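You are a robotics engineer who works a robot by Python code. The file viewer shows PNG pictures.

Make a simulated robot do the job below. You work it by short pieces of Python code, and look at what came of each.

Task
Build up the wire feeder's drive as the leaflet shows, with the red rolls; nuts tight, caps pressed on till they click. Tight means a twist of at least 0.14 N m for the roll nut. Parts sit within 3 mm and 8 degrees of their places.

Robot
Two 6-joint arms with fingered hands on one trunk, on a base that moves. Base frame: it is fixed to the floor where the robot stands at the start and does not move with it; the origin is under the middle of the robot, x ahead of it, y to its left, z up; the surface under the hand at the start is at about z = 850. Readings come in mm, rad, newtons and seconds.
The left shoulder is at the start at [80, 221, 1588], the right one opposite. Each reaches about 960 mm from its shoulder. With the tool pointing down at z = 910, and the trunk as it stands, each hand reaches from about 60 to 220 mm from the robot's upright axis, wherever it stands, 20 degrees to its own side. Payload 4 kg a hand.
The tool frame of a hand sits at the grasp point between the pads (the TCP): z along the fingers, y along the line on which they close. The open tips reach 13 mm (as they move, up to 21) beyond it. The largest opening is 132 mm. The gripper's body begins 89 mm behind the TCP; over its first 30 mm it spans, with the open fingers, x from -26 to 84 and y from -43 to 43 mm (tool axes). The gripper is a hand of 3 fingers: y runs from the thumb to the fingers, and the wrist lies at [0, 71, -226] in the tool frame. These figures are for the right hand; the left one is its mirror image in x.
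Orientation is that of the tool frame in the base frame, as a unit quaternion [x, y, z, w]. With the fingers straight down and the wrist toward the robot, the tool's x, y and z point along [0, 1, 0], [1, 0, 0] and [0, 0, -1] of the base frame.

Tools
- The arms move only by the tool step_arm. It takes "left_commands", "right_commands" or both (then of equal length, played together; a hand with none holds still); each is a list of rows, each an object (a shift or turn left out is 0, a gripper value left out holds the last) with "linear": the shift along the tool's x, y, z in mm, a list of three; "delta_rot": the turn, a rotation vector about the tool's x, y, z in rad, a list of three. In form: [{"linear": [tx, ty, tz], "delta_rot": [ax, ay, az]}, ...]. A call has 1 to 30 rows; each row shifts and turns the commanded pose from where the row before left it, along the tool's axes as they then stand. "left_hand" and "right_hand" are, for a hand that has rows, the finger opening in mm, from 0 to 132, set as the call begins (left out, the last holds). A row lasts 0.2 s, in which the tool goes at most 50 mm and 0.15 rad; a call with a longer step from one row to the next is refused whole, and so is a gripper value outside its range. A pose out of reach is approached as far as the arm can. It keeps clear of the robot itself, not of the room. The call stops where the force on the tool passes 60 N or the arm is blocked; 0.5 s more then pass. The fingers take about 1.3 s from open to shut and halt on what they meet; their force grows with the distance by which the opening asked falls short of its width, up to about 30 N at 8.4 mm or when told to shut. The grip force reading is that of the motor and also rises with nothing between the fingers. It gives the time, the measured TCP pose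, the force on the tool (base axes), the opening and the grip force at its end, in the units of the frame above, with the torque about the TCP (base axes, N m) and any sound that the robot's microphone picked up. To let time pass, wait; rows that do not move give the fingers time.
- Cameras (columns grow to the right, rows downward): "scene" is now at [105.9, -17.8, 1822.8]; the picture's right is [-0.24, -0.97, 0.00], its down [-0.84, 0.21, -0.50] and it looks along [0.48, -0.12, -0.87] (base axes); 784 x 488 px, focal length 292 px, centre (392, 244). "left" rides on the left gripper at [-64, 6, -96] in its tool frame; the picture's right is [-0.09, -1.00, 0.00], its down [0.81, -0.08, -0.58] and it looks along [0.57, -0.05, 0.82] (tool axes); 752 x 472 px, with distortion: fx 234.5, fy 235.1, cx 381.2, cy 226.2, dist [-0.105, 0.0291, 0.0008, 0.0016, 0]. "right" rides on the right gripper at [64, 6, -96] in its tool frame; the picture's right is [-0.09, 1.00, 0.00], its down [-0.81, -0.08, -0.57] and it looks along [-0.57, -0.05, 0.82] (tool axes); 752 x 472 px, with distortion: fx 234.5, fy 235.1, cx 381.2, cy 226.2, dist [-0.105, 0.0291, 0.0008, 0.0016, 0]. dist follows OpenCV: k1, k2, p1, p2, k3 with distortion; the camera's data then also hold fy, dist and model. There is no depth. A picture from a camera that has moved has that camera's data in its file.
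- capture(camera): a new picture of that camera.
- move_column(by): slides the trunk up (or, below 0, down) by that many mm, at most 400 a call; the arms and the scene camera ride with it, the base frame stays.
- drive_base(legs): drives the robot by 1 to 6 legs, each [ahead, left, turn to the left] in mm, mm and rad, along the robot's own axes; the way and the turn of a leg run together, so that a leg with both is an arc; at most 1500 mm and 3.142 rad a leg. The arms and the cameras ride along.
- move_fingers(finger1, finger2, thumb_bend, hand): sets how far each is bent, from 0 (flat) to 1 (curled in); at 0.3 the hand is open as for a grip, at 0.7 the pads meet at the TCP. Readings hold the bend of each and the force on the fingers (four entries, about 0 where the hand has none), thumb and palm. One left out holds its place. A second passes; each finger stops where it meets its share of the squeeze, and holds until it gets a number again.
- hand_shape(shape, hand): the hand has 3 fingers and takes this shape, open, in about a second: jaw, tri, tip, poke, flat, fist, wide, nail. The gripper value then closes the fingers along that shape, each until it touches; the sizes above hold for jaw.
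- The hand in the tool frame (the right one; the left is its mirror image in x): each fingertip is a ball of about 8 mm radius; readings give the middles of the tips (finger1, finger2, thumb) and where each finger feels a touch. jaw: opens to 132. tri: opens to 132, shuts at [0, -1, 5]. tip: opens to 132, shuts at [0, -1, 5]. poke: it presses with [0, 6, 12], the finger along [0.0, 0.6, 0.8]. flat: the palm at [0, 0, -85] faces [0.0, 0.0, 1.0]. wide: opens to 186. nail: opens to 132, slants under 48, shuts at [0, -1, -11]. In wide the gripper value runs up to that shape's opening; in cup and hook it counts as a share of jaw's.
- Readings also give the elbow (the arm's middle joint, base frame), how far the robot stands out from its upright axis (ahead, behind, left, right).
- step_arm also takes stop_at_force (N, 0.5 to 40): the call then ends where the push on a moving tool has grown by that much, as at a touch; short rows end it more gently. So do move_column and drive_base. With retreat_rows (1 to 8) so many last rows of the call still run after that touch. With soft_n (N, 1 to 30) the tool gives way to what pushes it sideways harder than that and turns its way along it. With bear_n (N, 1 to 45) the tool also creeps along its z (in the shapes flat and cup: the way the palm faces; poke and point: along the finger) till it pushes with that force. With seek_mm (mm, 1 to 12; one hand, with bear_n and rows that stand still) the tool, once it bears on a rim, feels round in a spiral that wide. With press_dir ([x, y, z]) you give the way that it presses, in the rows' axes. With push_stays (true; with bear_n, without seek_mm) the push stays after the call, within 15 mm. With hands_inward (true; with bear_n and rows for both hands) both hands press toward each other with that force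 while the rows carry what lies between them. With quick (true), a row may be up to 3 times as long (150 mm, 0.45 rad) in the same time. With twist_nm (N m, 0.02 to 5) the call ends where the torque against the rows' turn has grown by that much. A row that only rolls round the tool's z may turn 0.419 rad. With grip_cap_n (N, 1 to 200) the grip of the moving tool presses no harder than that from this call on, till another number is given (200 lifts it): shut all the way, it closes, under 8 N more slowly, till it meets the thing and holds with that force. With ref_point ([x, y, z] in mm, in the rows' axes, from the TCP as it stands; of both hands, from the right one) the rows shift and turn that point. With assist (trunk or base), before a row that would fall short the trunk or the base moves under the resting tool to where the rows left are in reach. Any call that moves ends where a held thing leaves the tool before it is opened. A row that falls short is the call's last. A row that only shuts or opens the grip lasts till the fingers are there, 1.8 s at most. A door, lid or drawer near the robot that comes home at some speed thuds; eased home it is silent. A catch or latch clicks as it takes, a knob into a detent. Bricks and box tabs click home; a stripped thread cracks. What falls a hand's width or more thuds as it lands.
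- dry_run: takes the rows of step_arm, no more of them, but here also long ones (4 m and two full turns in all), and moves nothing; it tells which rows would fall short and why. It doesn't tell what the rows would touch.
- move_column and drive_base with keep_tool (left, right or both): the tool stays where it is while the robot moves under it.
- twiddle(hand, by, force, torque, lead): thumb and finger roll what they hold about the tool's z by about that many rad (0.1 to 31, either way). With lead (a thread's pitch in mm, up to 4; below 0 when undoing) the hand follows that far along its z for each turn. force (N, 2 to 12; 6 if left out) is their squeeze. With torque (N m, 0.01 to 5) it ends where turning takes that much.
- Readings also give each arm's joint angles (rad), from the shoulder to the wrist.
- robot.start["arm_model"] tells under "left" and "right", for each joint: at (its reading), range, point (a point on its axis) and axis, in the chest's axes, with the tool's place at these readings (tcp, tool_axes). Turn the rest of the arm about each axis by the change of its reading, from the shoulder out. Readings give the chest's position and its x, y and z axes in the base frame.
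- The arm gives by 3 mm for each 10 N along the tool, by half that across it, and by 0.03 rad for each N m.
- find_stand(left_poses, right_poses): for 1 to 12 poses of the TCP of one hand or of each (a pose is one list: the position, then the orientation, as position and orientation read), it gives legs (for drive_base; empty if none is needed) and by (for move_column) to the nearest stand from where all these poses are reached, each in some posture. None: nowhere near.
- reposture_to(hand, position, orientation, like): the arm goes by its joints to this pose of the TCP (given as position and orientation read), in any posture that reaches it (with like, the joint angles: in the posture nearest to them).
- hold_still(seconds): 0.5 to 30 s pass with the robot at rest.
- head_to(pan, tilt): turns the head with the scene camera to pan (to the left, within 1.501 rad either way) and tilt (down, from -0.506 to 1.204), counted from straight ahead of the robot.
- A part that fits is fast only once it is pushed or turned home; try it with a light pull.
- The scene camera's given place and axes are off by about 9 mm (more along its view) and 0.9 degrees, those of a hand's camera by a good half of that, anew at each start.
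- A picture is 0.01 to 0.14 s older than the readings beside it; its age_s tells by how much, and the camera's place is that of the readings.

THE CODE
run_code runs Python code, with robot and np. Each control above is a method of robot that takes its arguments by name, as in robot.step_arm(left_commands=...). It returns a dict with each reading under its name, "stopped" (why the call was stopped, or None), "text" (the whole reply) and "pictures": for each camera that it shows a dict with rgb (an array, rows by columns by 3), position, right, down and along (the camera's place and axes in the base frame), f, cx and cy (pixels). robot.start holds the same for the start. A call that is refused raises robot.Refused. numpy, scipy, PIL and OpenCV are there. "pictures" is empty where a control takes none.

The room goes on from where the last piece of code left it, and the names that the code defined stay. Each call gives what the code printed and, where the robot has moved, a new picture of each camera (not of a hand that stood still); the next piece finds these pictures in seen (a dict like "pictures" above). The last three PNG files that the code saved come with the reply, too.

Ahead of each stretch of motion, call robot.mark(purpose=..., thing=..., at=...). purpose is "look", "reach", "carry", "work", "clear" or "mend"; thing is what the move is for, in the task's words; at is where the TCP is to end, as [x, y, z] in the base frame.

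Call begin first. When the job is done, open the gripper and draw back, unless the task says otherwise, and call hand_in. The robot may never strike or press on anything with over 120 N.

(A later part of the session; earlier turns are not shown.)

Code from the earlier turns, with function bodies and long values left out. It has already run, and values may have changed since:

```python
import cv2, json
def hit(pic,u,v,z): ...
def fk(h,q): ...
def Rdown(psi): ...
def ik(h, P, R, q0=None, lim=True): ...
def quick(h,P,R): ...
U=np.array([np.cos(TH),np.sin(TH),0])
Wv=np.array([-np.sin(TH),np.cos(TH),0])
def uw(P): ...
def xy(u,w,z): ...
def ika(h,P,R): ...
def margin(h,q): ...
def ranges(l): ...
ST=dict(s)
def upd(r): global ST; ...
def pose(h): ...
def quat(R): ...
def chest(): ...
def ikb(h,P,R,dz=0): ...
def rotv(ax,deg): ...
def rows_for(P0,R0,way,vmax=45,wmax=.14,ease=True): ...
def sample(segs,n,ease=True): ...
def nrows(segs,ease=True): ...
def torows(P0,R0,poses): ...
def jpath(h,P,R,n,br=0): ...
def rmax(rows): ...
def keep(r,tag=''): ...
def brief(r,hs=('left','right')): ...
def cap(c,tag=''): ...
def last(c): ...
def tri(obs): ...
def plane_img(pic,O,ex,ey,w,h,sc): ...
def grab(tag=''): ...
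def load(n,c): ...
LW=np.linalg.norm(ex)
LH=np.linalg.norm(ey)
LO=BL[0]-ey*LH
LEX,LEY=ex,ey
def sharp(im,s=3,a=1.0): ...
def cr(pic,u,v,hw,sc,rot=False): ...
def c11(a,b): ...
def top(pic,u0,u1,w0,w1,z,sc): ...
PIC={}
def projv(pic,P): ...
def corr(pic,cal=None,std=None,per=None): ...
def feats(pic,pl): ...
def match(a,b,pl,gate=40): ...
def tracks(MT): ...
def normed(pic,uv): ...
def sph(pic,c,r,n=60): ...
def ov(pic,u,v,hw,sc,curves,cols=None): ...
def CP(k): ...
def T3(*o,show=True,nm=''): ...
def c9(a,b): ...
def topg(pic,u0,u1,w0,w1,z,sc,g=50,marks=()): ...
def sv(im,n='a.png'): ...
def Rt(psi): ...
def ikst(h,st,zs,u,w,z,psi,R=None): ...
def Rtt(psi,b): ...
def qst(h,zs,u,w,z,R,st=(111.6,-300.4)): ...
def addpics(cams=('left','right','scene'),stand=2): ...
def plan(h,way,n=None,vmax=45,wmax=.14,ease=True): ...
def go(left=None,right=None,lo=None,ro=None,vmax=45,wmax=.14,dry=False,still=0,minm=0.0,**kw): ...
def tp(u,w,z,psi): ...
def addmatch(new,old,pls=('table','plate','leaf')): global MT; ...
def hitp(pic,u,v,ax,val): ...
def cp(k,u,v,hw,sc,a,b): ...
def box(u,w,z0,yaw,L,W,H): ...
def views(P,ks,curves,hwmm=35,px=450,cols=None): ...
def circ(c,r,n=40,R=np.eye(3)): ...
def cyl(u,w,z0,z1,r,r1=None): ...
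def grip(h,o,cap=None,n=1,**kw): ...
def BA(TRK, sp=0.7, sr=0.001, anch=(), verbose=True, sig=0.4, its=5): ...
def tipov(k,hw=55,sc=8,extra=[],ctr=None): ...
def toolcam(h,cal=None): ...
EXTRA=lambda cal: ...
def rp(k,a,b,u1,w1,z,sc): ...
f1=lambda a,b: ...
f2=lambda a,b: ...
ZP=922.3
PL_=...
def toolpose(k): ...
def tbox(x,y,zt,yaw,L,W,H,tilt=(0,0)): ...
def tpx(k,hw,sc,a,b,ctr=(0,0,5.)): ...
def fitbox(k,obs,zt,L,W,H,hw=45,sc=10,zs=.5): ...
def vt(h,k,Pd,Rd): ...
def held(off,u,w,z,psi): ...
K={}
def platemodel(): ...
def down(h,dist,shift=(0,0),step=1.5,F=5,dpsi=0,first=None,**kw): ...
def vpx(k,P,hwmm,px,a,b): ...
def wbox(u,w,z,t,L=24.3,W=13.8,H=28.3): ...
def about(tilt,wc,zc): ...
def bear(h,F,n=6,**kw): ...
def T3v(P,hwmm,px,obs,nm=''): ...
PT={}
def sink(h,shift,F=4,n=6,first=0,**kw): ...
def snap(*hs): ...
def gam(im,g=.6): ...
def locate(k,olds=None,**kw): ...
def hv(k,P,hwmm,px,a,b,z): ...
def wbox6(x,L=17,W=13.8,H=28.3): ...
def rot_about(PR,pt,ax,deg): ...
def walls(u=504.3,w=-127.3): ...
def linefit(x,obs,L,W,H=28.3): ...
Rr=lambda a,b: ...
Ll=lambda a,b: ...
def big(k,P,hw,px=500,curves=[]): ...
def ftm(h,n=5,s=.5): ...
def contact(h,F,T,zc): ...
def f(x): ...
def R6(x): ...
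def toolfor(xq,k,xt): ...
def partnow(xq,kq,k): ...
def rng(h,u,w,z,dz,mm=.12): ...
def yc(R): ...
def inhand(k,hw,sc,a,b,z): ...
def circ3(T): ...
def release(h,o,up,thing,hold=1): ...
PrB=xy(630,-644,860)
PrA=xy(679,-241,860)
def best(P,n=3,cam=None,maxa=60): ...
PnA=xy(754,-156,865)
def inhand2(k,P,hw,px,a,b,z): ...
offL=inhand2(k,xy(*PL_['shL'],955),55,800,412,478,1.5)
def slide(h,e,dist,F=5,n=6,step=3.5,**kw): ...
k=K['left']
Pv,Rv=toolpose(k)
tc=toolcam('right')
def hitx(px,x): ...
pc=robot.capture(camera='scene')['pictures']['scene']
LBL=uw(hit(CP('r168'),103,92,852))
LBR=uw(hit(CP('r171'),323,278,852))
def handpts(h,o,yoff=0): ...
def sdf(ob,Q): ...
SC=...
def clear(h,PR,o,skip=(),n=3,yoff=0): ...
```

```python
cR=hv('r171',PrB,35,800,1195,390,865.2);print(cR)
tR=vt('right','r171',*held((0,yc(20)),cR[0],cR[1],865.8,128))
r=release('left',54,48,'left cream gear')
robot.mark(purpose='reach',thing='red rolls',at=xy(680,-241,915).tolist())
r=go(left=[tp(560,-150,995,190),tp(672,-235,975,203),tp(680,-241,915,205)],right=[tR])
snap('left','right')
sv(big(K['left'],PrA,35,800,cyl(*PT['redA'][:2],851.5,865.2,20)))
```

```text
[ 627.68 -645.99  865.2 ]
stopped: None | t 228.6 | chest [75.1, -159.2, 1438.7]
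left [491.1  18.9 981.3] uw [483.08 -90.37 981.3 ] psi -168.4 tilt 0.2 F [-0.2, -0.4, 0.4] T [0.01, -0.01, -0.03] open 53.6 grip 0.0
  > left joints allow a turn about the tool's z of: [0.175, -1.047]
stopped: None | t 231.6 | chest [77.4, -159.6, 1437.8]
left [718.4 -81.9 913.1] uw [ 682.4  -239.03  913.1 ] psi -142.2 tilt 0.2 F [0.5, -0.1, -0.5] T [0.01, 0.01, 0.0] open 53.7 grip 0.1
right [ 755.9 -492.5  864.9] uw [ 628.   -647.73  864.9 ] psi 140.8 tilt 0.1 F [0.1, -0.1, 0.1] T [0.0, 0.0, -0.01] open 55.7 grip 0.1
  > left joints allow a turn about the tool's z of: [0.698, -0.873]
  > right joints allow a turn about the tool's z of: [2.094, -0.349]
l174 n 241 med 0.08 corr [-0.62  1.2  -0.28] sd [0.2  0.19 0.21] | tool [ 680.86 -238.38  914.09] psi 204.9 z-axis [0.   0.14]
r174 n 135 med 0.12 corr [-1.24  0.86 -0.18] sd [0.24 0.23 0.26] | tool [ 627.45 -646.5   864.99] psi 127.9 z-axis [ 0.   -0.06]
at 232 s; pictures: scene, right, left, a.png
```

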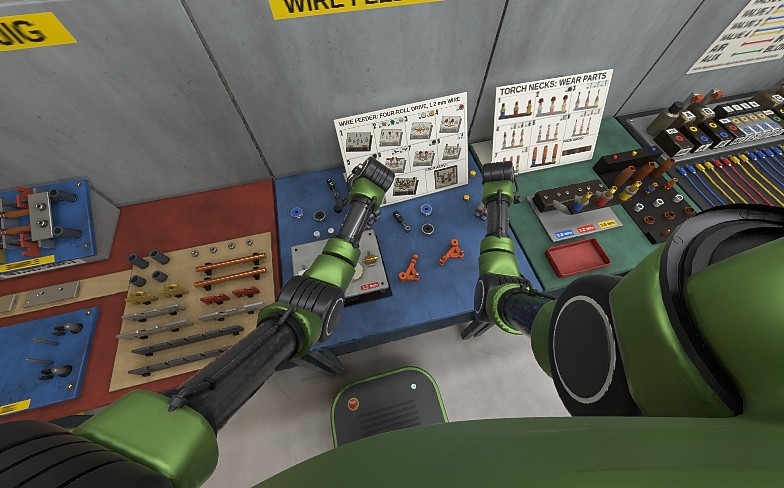

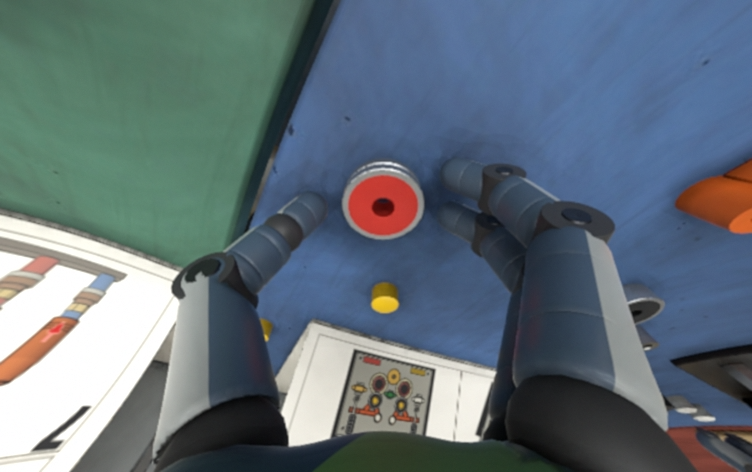

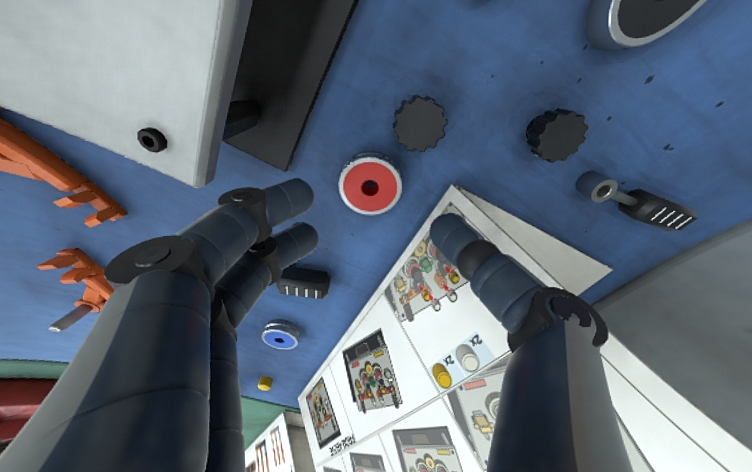

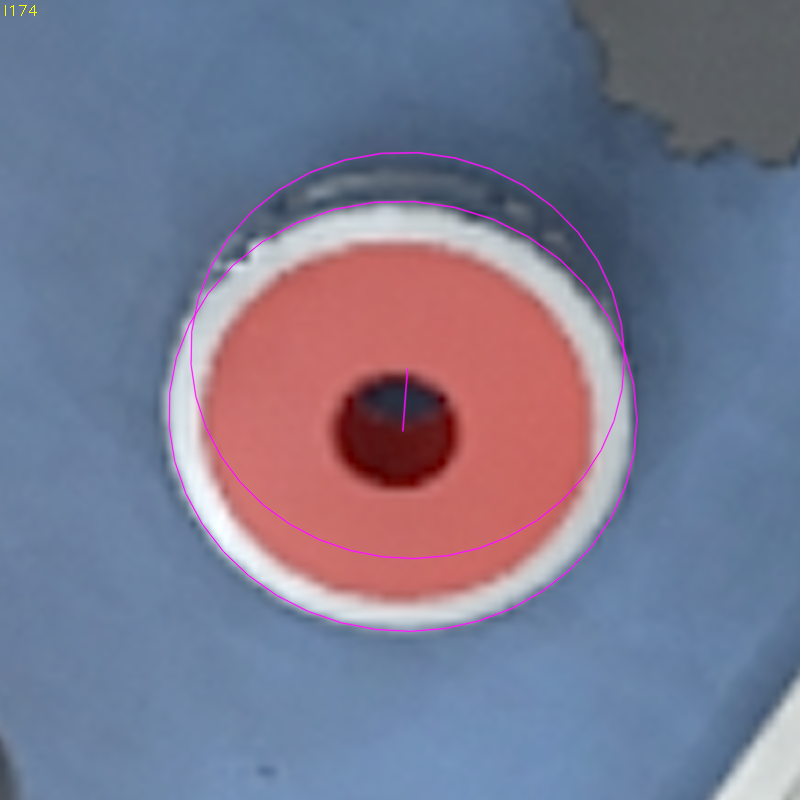

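```python
cL=hv('l174',PrA,35,800,396,431,865.2);print(cL)
tL=vt('left','l174',*held((0,yc(20)),cL[0],cL[1],866.0,205))
r=go(left=[tL],right=[pose('right')],ro=0,grip_cap_n=25,vmax=16)
r=grip('left',0,25,n=2)
snap('left','right')
for h in('left','right'):print(ST[h+'_touch'],circ3(ST[h+'_touch']) if len(ST[h+'_touch'])==3 else '')
sv(np.hstack([gam(tipov(K[h],70,6,extra=[circ([0,1,.3],20),circ([0,1,.3],5.2)]),.7) for h in('left','right')]))
```

```text
[ 679.13 -241.58  865.2 ]
stopped: None | t 233.1 | chest [77.6, -159.6, 1437.8]
left [714.6 -85.9 866.2] uw [ 677.81 -242.08  866.2 ] psi -142.2 tilt 0.1 F [0.6, 0.1, -0.9] T [0.0, -0.03, -0.01] open 53.7 grip 0.0
right [ 755.9 -492.6  864.6] uw [ 627.98 -647.83  864.6 ] psi 140.8 tilt 0.1 F [-0.1, 0.3, -0.3] T [0.0, 0.02, 0.03] open 32.6 grip 24.5
  > left joints allow a turn about the tool's z of: [0.698, -0.524]
  > right joints allow a turn about the tool's z of: [2.094, -0.349]
stopped: None | t 235.1 | chest [77.6, -159.6, 1437.8]
left [714.6 -85.7 866.1] uw [ 677.86 -241.89  866.1 ] psi -142.2 tilt 0.1 F [-0.5, -0.3, 0.8] T [0.01, 0.01, -0.02] open 33.3 grip 25.1
  > left joints allow a turn about the tool's z of: [0.698, -0.524]
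  tips [[-12.2, 22.7, 5.2], [11.9, 22.2, 5.1], [0.1, -23.7, 3.0]] ff [10.5, 12.0, 0.1, 0.0, 21.5, 0.1] [('left_touch', [[-7.8, 18.7, 4.8], [9.7, 18.3, 5.1], [-0.8, -18.9, 2.1]]), ('right_touch', [[9.5, 18.0, 5.1], [-8.4, 20.3, 5.1], [0.5, -17.5, 3.1]])]
l175 n 179 med 0.07 corr [-0.09  0.39 -0.17] sd [0.18 0.15 0.17] | tool [ 678.21 -241.68  866.81] psi 204.9 z-axis [-0.14  0.14]
r175 n 143 med 0.11 corr [-1.31  0.81 -0.12] sd [0.27 0.23 0.26] | tool [ 627.38 -646.55  864.75] psi 127.9 z-axis [ 0.   -0.06]
[[-7.8, 18.7, 4.8], [9.7, 18.3, 5.1], [-0.8, -18.9, 2.1]] (array([0.55, 0.8 ]), np.float64(19.747971892139944))
[[9.5, 18.0, 5.1], [-8.4, 20.3, 5.1], [0.5, -17.5, 3.1]] (array([-1.66,  1.94]), np.float64(19.558632585961355))
at 235 s; pictures: scene, right, left, a.png
```

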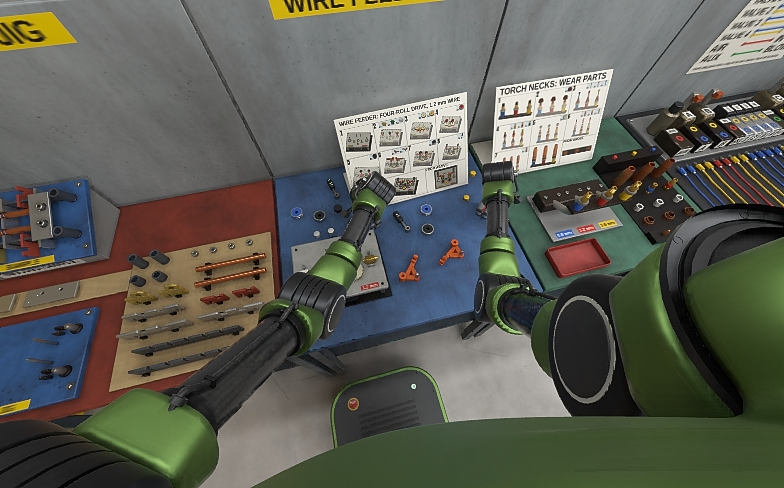

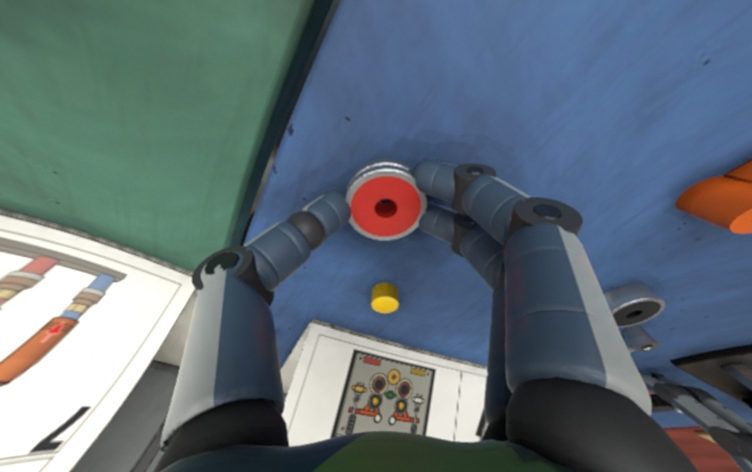

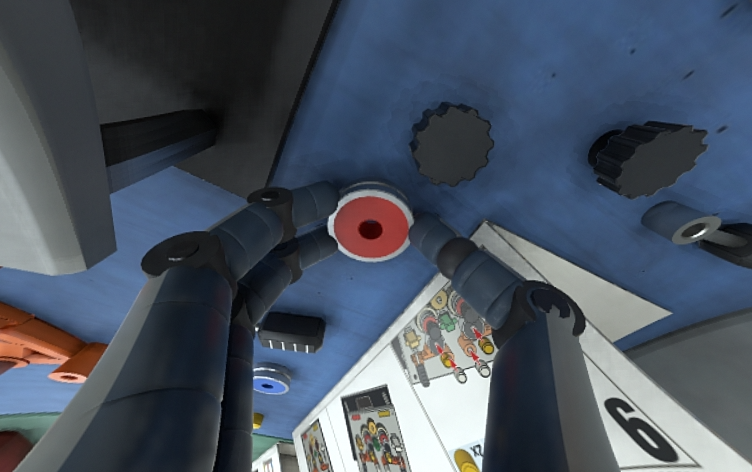

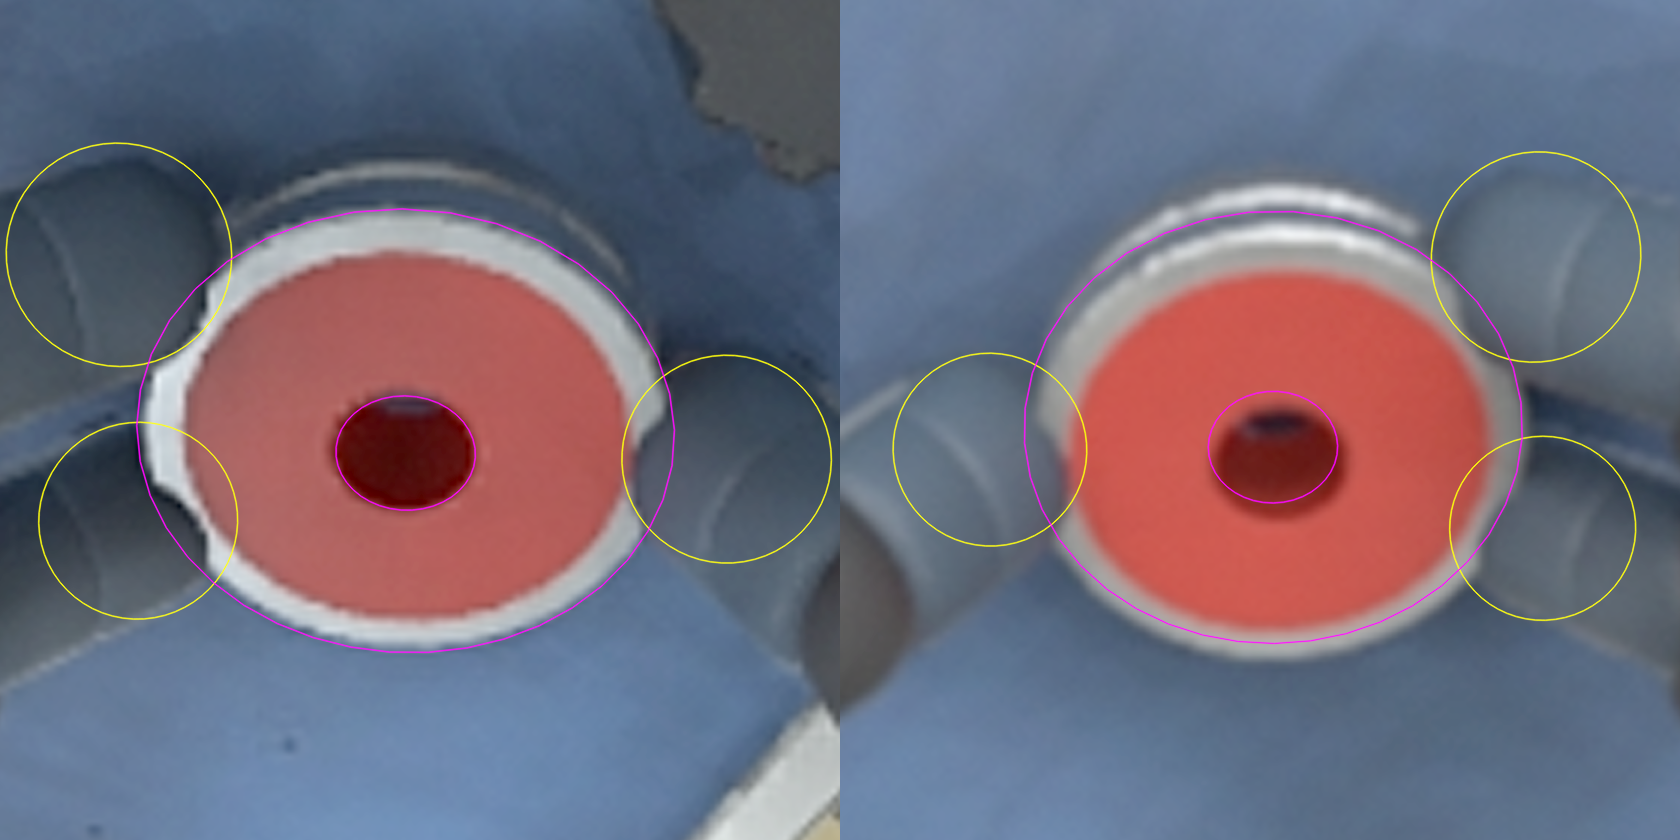

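```python
offL=inhand(K['left'],70,6,403,452,1.6);offR=inhand(K['right'],70,6,440,463,-.45);print(offL,offR)
Ph,Rh=held(offL,*PL_['shL'],976,188)
robot.mark(purpose='carry',thing='red rolls',at=Ph.tolist())
r=go(left=[tp(678,-241,945,204),tp(650,-222,990,201),(Ph+xy(14,-10,16),Rt(189)),(Ph,Rh)],right=[tp(625,-640,930,130),tp(520,-400,995,160)])
snap('left');k=K['left']
Pv,Rv=toolpose(k);print(uw(Pv+Rv@offL),PL_['shL'])
sv(np.hstack([gam(tipov(k,70,6,extra=[circ(offL,20),circ(offL,5.2)]),.7),big(k,xy(*PL_['shL'],955),55,840,platemodel())]))
```

```text
[0.73 1.15 1.6 ] [-0.99  1.52 -0.45]
stopped: None | t 238.4 | chest [75.7, -159.1, 1438.1]
left [492.9  23.4 975. ] uw [485.84 -86.38 975.  ] psi -159.2 tilt 0.2 F [-0.4, -0.3, -1.1] T [-0.04, -0.01, 0.0] open 33.3 grip 25.3
right [ 595.4 -276.3  995.7] uw [ 519.39 -401.34  995.7 ] psi 172.9 tilt 0.5 F [-0.3, 0.4, -0.2] T [-0.02, 0.01, 0.02] open 32.9 grip 25.5
  > left joints allow a turn about the tool's z of: [0.349, -0.873]
  > right joints allow a turn about the tool's z of: [1.047, -0.175]
l176 n 357 med 0.11 corr [0.5  0.29 0.11] sd [0.1  0.08 0.14] | tool [486.02 -87.8  975.31] psi 187.9 z-axis [-0.12 -0.21]
[484.98 -88.7  973.72] (483.7, -88)
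at 238 s; pictures: scene, right, left, a.png
```

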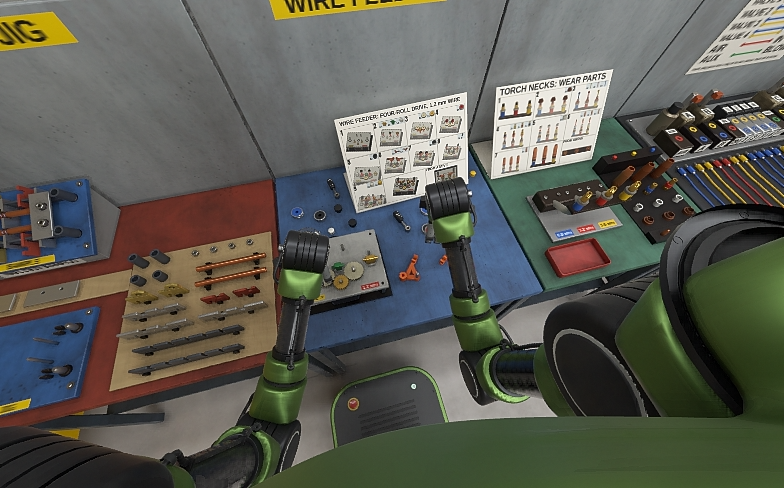

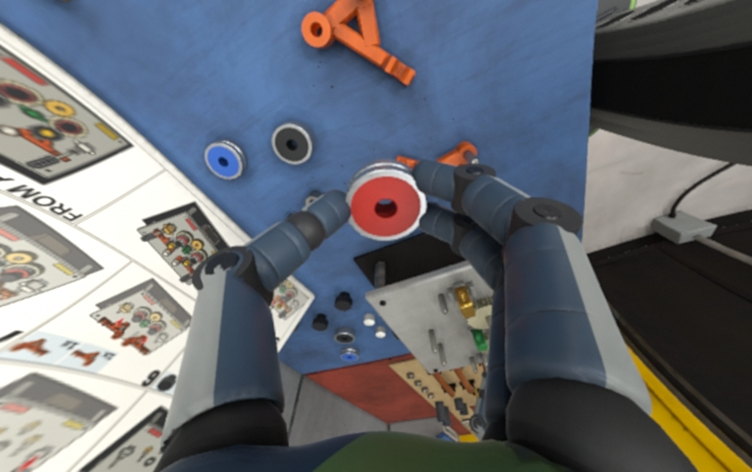

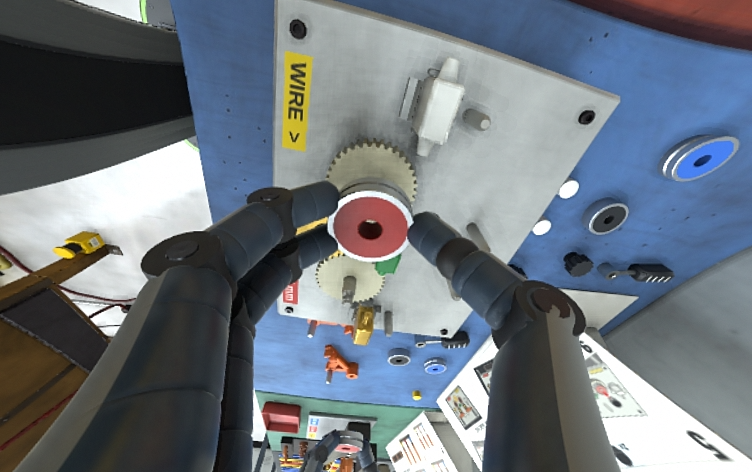

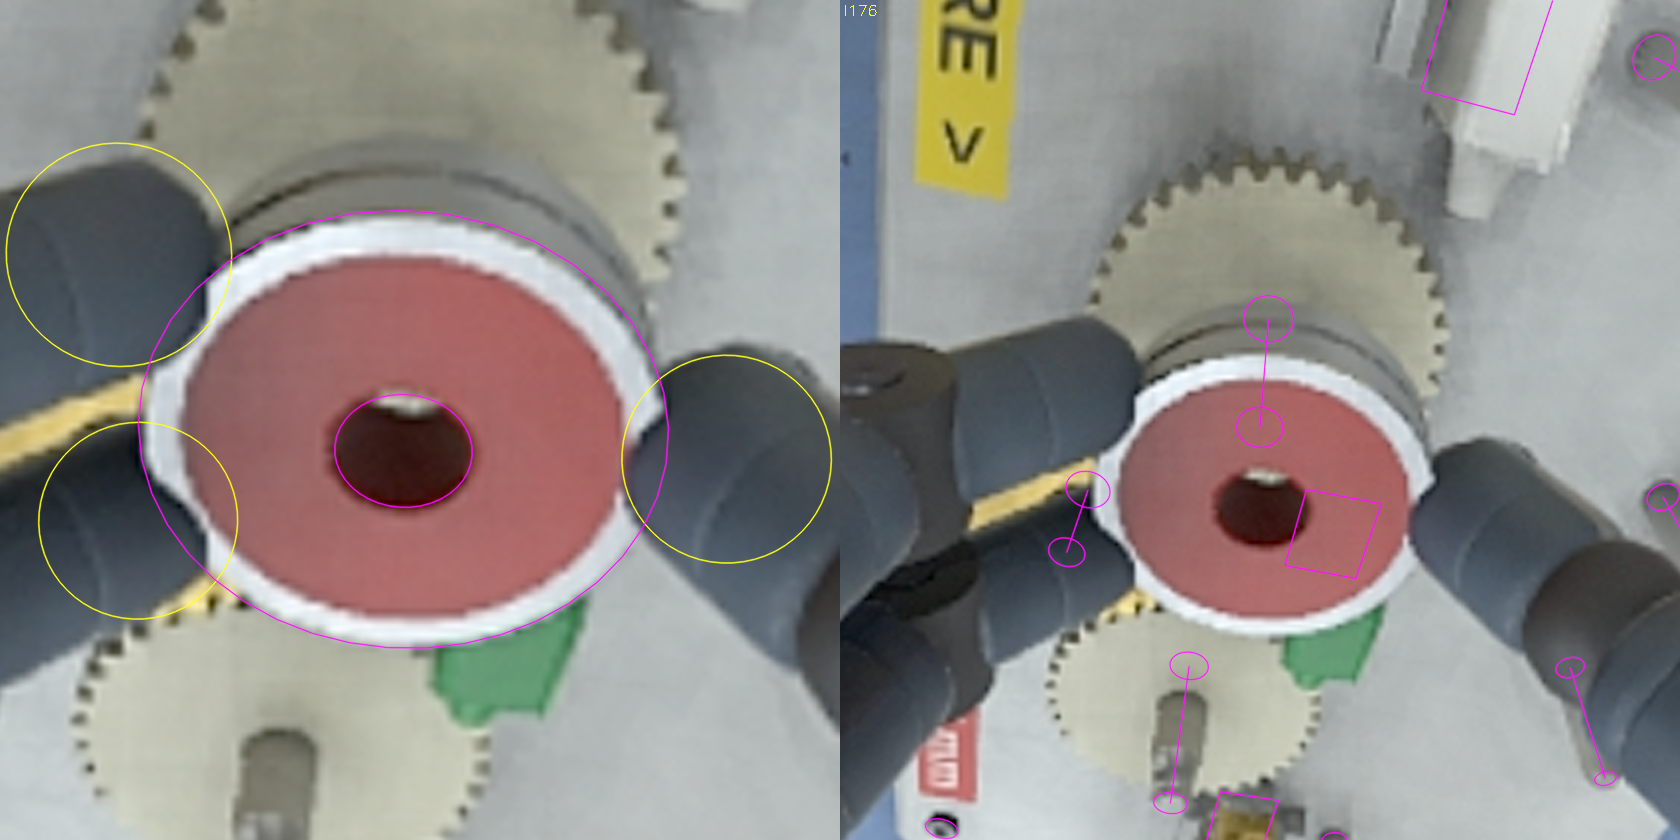

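```python
robot.mark(purpose='carry',thing='left red roll',at=(Ph-[0,0,27]).tolist())
r=slide('left',(-1.3,0.7),10,F=5,n=4,step=1.5)
snap('left');k=K['left']
Pv,Rv=toolpose(k);print(uw(Pv+Rv@offL),PL_['shL'])
sv(big(k,xy(*PL_['shL'],950),55,840,platemodel()))
```

```text
stopped: None | t 241.1 | chest [73.1, -157.8, 1438.7]
left [493.   22.9 947.6] uw [485.82 -86.89 947.6 ] psi -159.2 tilt 0.2 F [-0.8, 1.1, 4.8] T [-0.03, 0.06, -0.01] open 33.5 grip 25.0
  > left joints allow a turn about the tool's z of: [0.349, -1.047]
  sank 27.399999999999977 ff [12.7, 13.2, 0.0, 0.0, 23.9, 0.1]
l177 n 366 med 0.09 corr [ 0.33  0.31 -0.57] sd [0.09 0.07 0.13] | tool [485.08 -87.69 948.37] psi 187.9 z-axis [-0.17 -0.26]
[484.03 -88.59 946.78] (483.7, -88)
at 241 s; pictures: scene, left, a.png
```

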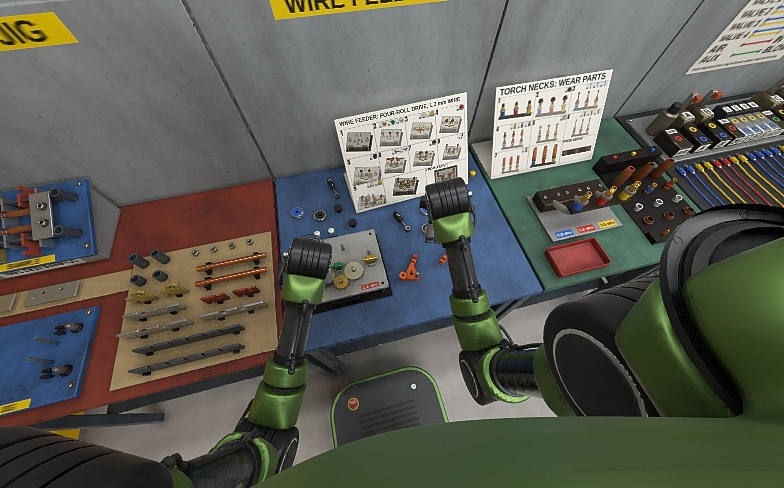

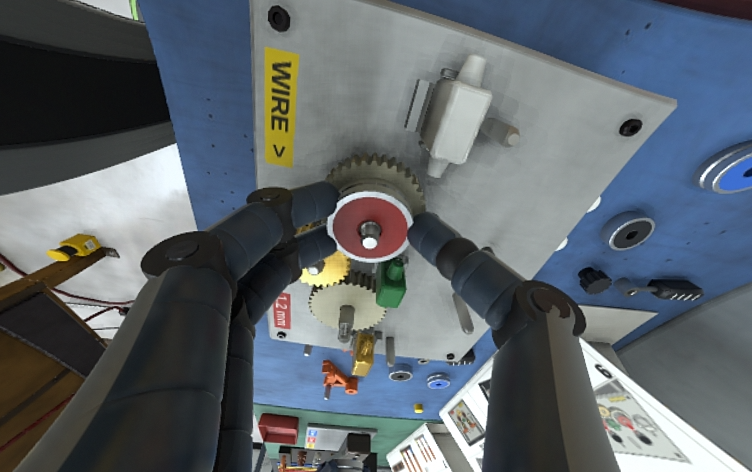

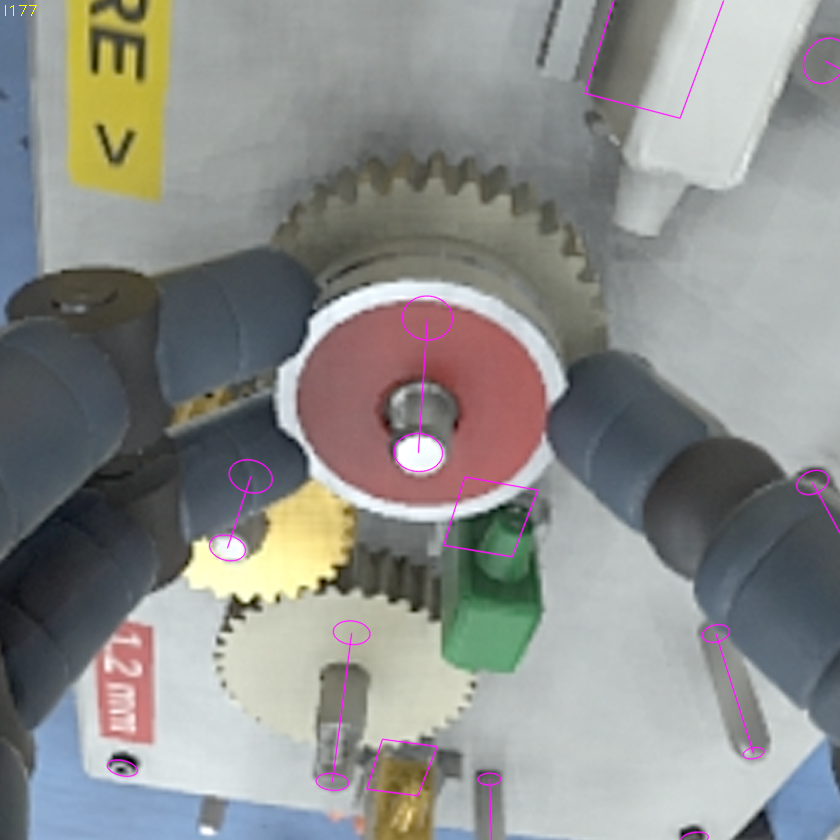

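```python
SC['redL']=('c',*PL_['shL'],934,947.3,20);SC['redR']=('c',*PL_['shR'],934,947.3,20);SC.pop('redA');SC.pop('redB')
def mg(h,PR,dz=0):
    o=ikb(h,*PR,dz);return float(o[0][1]) if o else None
for psi in range(175,220,10):print('nutA',psi,clear('left',tp(754,-158,872,psi),42,('nutA',)),clear('left',tp(754,-158,925,psi),132,('nutA',),2),[mg('left',tp(754,-158,z,psi)) for z in (872,990)])
for psi in range(130,200,10):print('nutB',psi,clear('right',tp(682.6,-194.5,872,psi),42,('nutB','nutA')),clear('right',tp(682.6,-194.5,945,psi),132,('nutB',),2),[mg('right',tp(682.6,-194.5,z,psi)) for z in (872,990)])
def toolcl(): pass
print(np.round(ST['left_joint angles'],2))
```

```text
nutA 175 [(8.5, 'tensL'), (18.9, 'nutB'), (24.5, 'blackL')] [(31.7, 'leaflet'), (41.9, 'nutB')] [0.22, 0.13]
nutA 185 [(7.6, 'tensL'), (16.1, 'nutB'), (29.6, 'blackL')] [(39.4, 'nutB'), (40.4, 'leaflet')] [0.49, 0.34]
nutA 195 [(9.3, 'tensL'), (15.7, 'nutB'), (31.3, 'leaflet')] [(39.3, 'nutB'), (44.3, 'leaflet')] [0.59, 0.53]
nutA 205 [(13.2, 'tensL'), (17.9, 'nutB'), (26.1, 'leaflet')] [(39.3, 'nutB'), (49.3, 'leaflet')] [0.47, 0.72]
nutA 215 [(16.3, 'nutB'), (18.4, 'tensL'), (20.5, 'leaflet')] [(39.3, 'nutB'), (50.9, 'leaflet')] [None, 0.66]
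nutB 130 [(23.2, 'plate'), (24.3, 'capW2'), (25.9, 'leaflet')] [(18.3, 'plate'), (38.1, 'leaflet')] [0.63, 0.36]
nutB 140 [(18.9, 'plate'), (22.0, 'leaflet'), (28.1, 'capW2')] [(13.6, 'plate'), (29.1, 'leaflet')] [0.72, 0.45]
nutB 150 [(15.9, 'plate'), (18.2, 'leaflet'), (28.1, 'base')] [(11.2, 'plate'), (20.9, 'leaflet')] [0.81, 0.53]
nutB 160 [(14.4, 'plate'), (16.3, 'leaflet'), (27.6, 'base')] [(10.5, 'plate'), (14.5, 'leaflet')] [0.73, 0.57]
nutB 170 [(14.3, 'plate'), (17.4, 'leaflet'), (27.8, 'base')] [(10.3, 'plate'), (10.6, 'leaflet')] [0.53, 0.4]
nutB 180 [(15.6, 'plate'), (21.1, 'leaflet'), (29.0, 'base')] [(10.4, 'plate'), (16.2, 'leaflet')] [0.31, 0.22]
nutB 190 [(14.3, 'plate'), (26.5, 'leaflet'), (27.8, 'base')] [(10.3, 'plate'), (28.5, 'leaflet')] [0.08, 0.03]
[-0.46 -0.08  0.    2.09 -0.37 -1.42 -2.6 ]
at 241 s; pictures: none, as the robot has not moved
```

```python
r=release('left',42,36,'left red roll')
PhR,RhR=held(offR,*PL_['shR'],974,175)
WL=[tp(600,-95,1000,193),tp(748,-152,965,198),tp(754,-158,925,198)];WR=[tp(505,-300,997,167),(PhR+xy(4,-20,16),Rt(174)),(PhR,RhR)]
go(left=WL,right=WR,dry=True)
```

```text
stopped: None | t 243.1 | chest [74.6, -158.4, 1438.1]
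left [490.   22.  980.7] uw [482.7  -87.11 980.7 ] psi -159.2 tilt 0.2 F [0.2, 0.2, 0.2] T [0.0, -0.01, -0.01] open 41.6 grip 0.1
  > left joints allow a turn about the tool's z of: [0.349, -0.873]
left n 9 margins [0.36 0.35 0.36 0.4  0.45 0.51 0.59 0.65 0.68] q7 -2.33
right n 9 margins [0.2  0.24 0.28 0.32 0.36 0.4  0.43 0.46 0.48] q7 -2.51
right hand would fall short: row 9 (row 9: the arm would meet the other arm; short by 9.0 mm and 0.0 rad; the last pose is in reach with the trunk moved by -100.0 mm; with assist the robot looks for a place from which the rows are in reach)
left fingertips at the last pose, as now bent (base frame): [[741.0, 10.0, 922.0], [754.0, -11.0, 922.0], [798.0, 30.0, 924.0]]
right fingertips at the last pose, as now bent (base frame): [[490.0, -71.0, 968.0], [486.0, -48.0, 968.0], [534.0, -53.0, 970.0]]
at 243 s; pictures: scene, left
```

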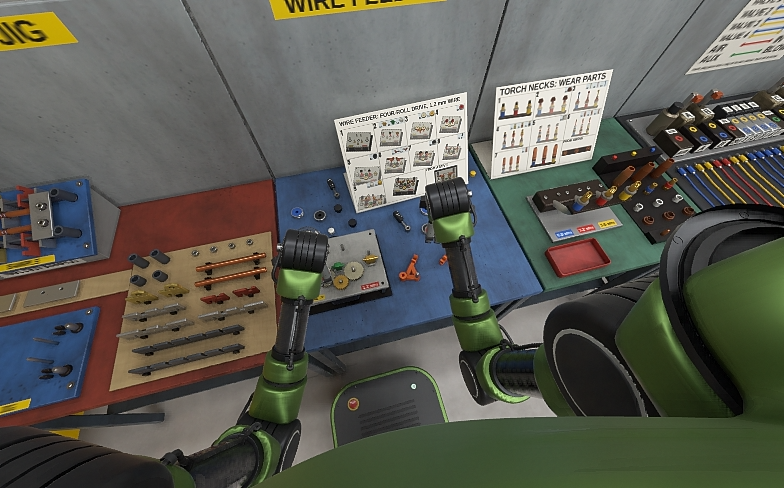

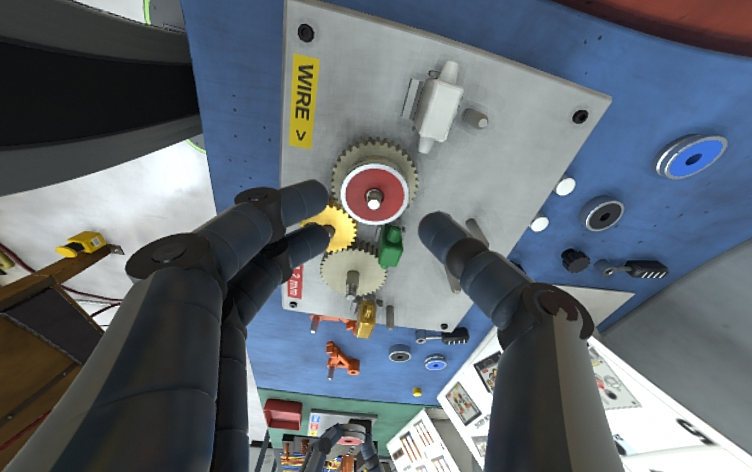

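```python
robot.mark(purpose='reach',thing='roll nut',at=xy(754,-158,925).tolist())
r=go(left=WL)
r=keep(robot.hand_shape(shape='tip',hand='left'));print(r['text'])
snap('left');k=K['left']
sv(big(k,PnA,30,800,cyl(*PT['nutA'][:2],851.5,873.3,14.5)))
```

```text
stopped: None | t 245.5 | chest [75.9, -157.7, 1438.2]
left [769.5  13.7 928.1] uw [ 753.41 -157.12  928.1 ] psi -149.4 tilt 0.1 F [0.1, 1.2, 0.2] T [0.0, -0.03, 0.05] open 41.6 grip 0.1
  > left joints allow a turn about the tool's z of: [0.524, -0.698]
clock: 246.4
left_position: [769.3, 13.6, 928.1]
left_orientation: [0.869, -0.496, 0.0, 0.0]
left_force: [1.0, 0.6, -0.1]
left_ft_torque: [0.03, 0.0, 0.0]
left_opening: 130.0
left_grip_force: 0.1
left_shape: tip
left_bend: [0.31, 0.31, 0.31]
left_finger forces: [0.0, 0.0, 0.0, 0.0, 0.0, 0.0]
left_fingertips: [[-13.2, 73.2, 4.7], [11.2, 71.8, 5.8], [0.1, -74.2, 4.0]]
left_joint angles: [-0.387, 0.696, 0.0, 0.923, -0.483, -1.094, -2.339]
left_elbow: [369.3, 31.2, 1173.6]
right_position: [595.3, -276.8, 995.6]
right_orientation: [-0.662, 0.75, 0.004, 0.0]
right_force: [-0.3, 0.3, -0.3]
right_ft_torque: [-0.01, -0.01, 0.0]
right_opening: 31.9
right_grip_force: 24.8
right_shape: jaw
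right_bend: [0.62, 0.61, 0.6]
right_finger forces: [12.1, 11.7, 0.1, 0.0, 22.6, 0.1]
right_fingertips: [[12.1, 22.3, 4.9], [-12.3, 23.5, 5.5], [0.0, -24.2, 3.6]]
right_touch: [[9.5, 16.9, 5.4], [-8.4, 19.0, 5.4], [0.2, -18.3, 2.6]]
right_joint angles: [-0.035, -0.021, 0.0, 2.189, -0.241, -1.508, -2.82]
right_elbow: [230.6, -350.6, 1064.8]
trunk travel left (down, up): [-691.0, 149.0]
robot x, y, heading: [72.2, -155.6, 0.231]
stands out: [803.0, 290.0, 313.0, 318.0]
chest position: [75.9, -157.7, 1438.2]
chest axes: [[0.9743, 0.2252, -0.0027], [-0.2252, 0.9743, 0.0007], [0.0028, 0.0, 1.0]]
head pan, tilt: [-0.243, 1.047]
l178 n 206 med 0.1 corr [ 0.56  0.65 -0.07] sd [0.2  0.2  0.17] | tool [ 753.54 -157.46  927.97] psi 197.9 z-axis [0.03 0.07]
at 246 s; pictures: scene, left, a.png
```

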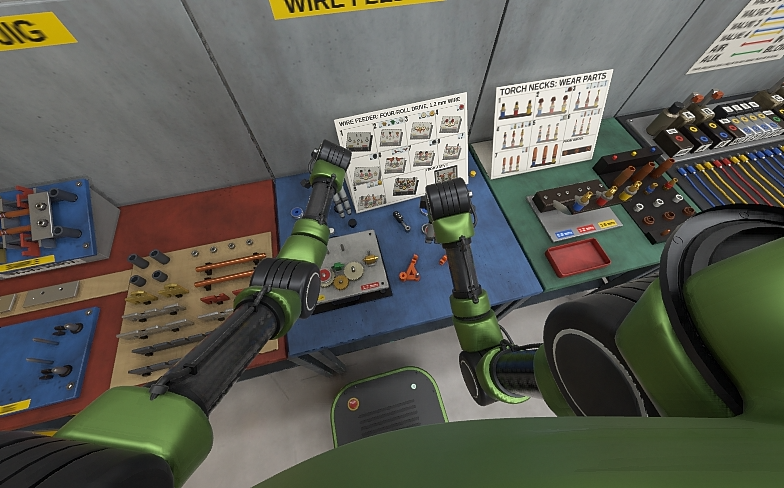

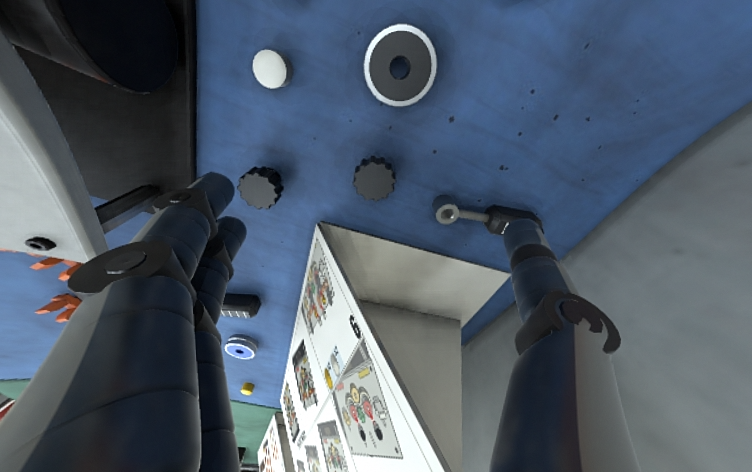

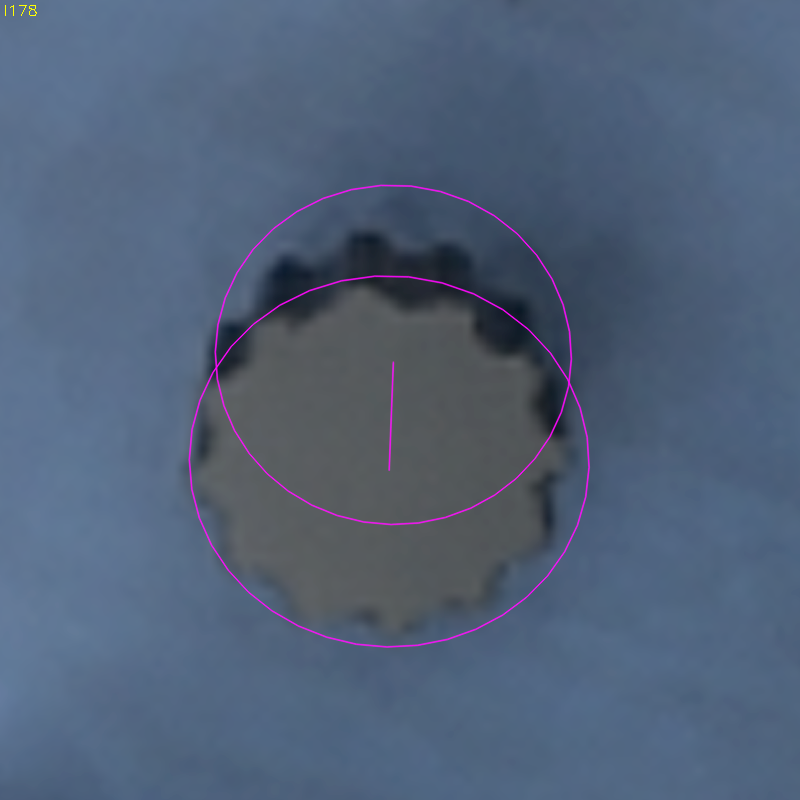

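```python
PT['nutA']=uw(T3(('l178',*vpx('l178',PnA,30,800,379,463)),('r153',*vpx('r153',PnA,25,450,1052%450,1135%450)),('l117',*vpx('l117',PnA,25,450,655%450,1170%450))))
c=hv('l178',PnA,30,800,379,463,PT['nutA'][2])
tL=vt('left','l178',*held((0,yc(13)),c[0],c[1],871.2,198))
robot.mark(purpose='reach',thing='roll nut',at=tL[0].tolist())
r=go(left=[tL],lo=40,vmax=13)
snap('left')
r=grip('left',0,20,n=2)
snap('left');k=K['left'];print(circ3(ST['left_touch']))
sv(gam(tipov(k,55,8,extra=[circ([0,yc(13),-1.5],13.7)]),.6))
```

```text
[ 753.8  -158.24  872.5 ] [0.41, 0.15, 0.33]
stopped: None | t 248.4 | chest [75.9, -157.6, 1438.2]
left [773.8  13.4 871.7] uw [ 757.54 -158.37  871.7 ] psi -148.8 tilt 0.1 F [1.0, -1.1, -0.5] T [-0.02, 0.01, -0.04] open 38.0 grip 0.1
  > left joints allow a turn about the tool's z of: [0.524, -0.175]
l179 n 48 med 0.06 corr [-1.77  0.29  0.34] sd [0.23 0.23 0.34] | tool [ 756.81 -158.22  871.96] psi 198.3 z-axis [-0.05  0.05]
stopped: None | t 250.0 | chest [76.0, -157.6, 1438.2]
left [774.   13.1 871.7] uw [ 757.67 -158.7   871.7 ] psi -148.8 tilt 0.1 F [0.0, -0.4, 0.1] T [0.0, -0.02, 0.03] open 19.6 grip 14.0
  > left joints allow a turn about the tool's z of: [0.524, -0.175]
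  tips [[-12.3, 16.3, 4.9], [11.5, 14.7, 5.1], [0.0, -18.0, 2.9]] ff [6.9, 5.8, 0.0, 0.1, 12.5, 0.1] [('left_touch', [[-8.7, 11.7, 4.9], [7.5, 11.2, 3.9], [-0.1, -12.1, 2.4]]), ('right_touch', [[9.1, 17.0, 4.5], [-9.6, 17.7, 5.3], [-0.1, -18.0, 3.4]])]
l180 n 26 med 0.16 corr [-0.16  0.64  0.16] sd [0.32 0.26 0.36] | tool [ 758.63 -158.43  871.76] psi 198.4 z-axis [-0.06  0.07]
(array([-0.92,  1.06]), np.float64(13.182777843132033))
at 250 s; pictures: scene, left, a.png
```

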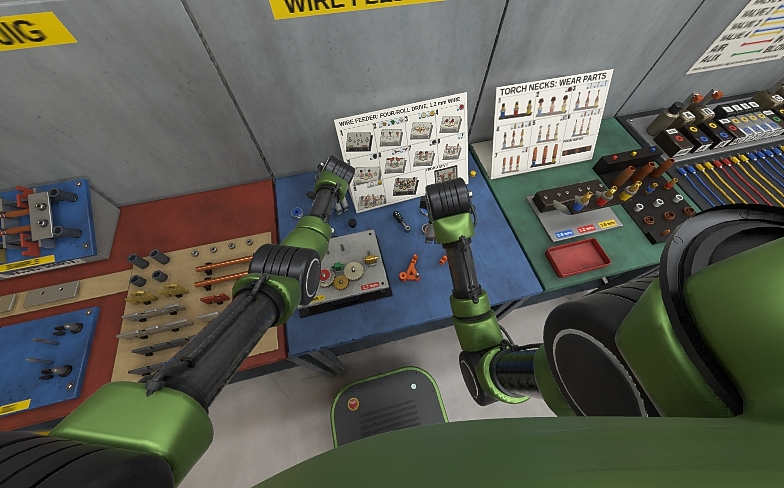

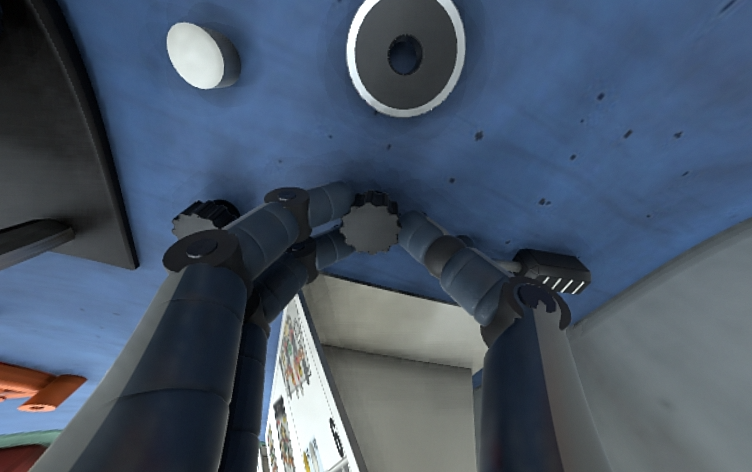

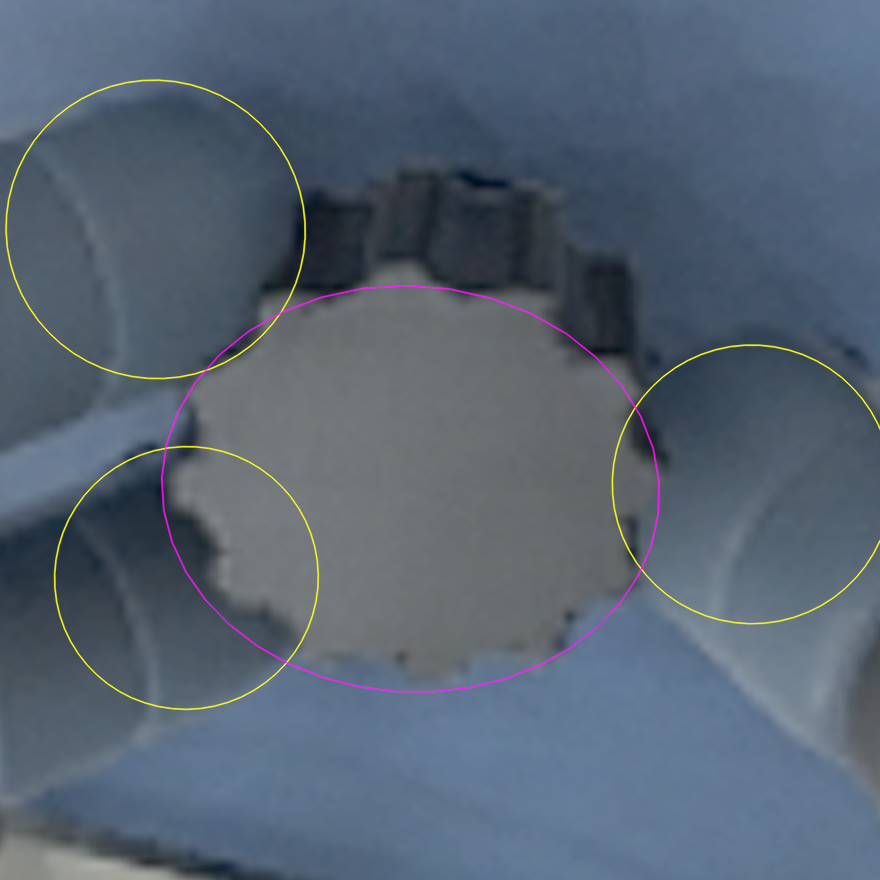

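```python
offL=inhand(k,55,8,419,481,-.7);print(offL)
robot.mark(purpose='carry',thing='right red roll',at=PhR.tolist())
r=go(left=[tp(752,-150,940,198),tp(690,-60,1000,195),tp(620,-20,1005,193)],right=[tp(512,-350,996,163),(PhR+xy(4,-20,16),Rt(174)),(PhR,RhR)])
snap('right');k=K['right']
Pv,Rv=toolpose(k);print(uw(Pv+Rv@offR),PL_['shR'])
sv(np.hstack([gam(tipov(k,70,6,extra=[circ(offR,20),circ(offR,5.2)]),.7),big(k,xy(*PL_['shR'],955),55,840,platemodel())]))
```

```text
[-1.01  1.1  -0.7 ]
stopped: None | t 252.2 | chest [75.3, -157.1, 1438.2]
left [ 608.6  119.3 1001.6] uw [ 619.91  -18.5  1001.6 ] psi -154.4 tilt 0.4 F [0.2, 0.8, -0.1] T [-0.01, -0.01, 0.0] open 19.6 grip 20.1
right [510.2 -54.8 974. ] uw [ 485.38 -166.47  974.  ] psi -172.5 tilt 0.4 F [-1.0, 0.0, 0.2] T [-0.03, -0.01, -0.05] open 31.9 grip 24.8
  > left joints allow a turn about the tool's z of: [0.175, -1.222]
  > right joints allow a turn about the tool's z of: [0.873, -0.349]
r181 n 270 med 0.1 corr [-0.42 -1.72  1.32] sd [0.12 0.08 0.12] | tool [ 485.59 -165.77  974.29] psi 174.8 z-axis [ 0.2  -0.34]
[ 484.17 -164.64  974.73] (483.5, -167.4)
at 252 s; pictures: scene, right, left, a.png
```

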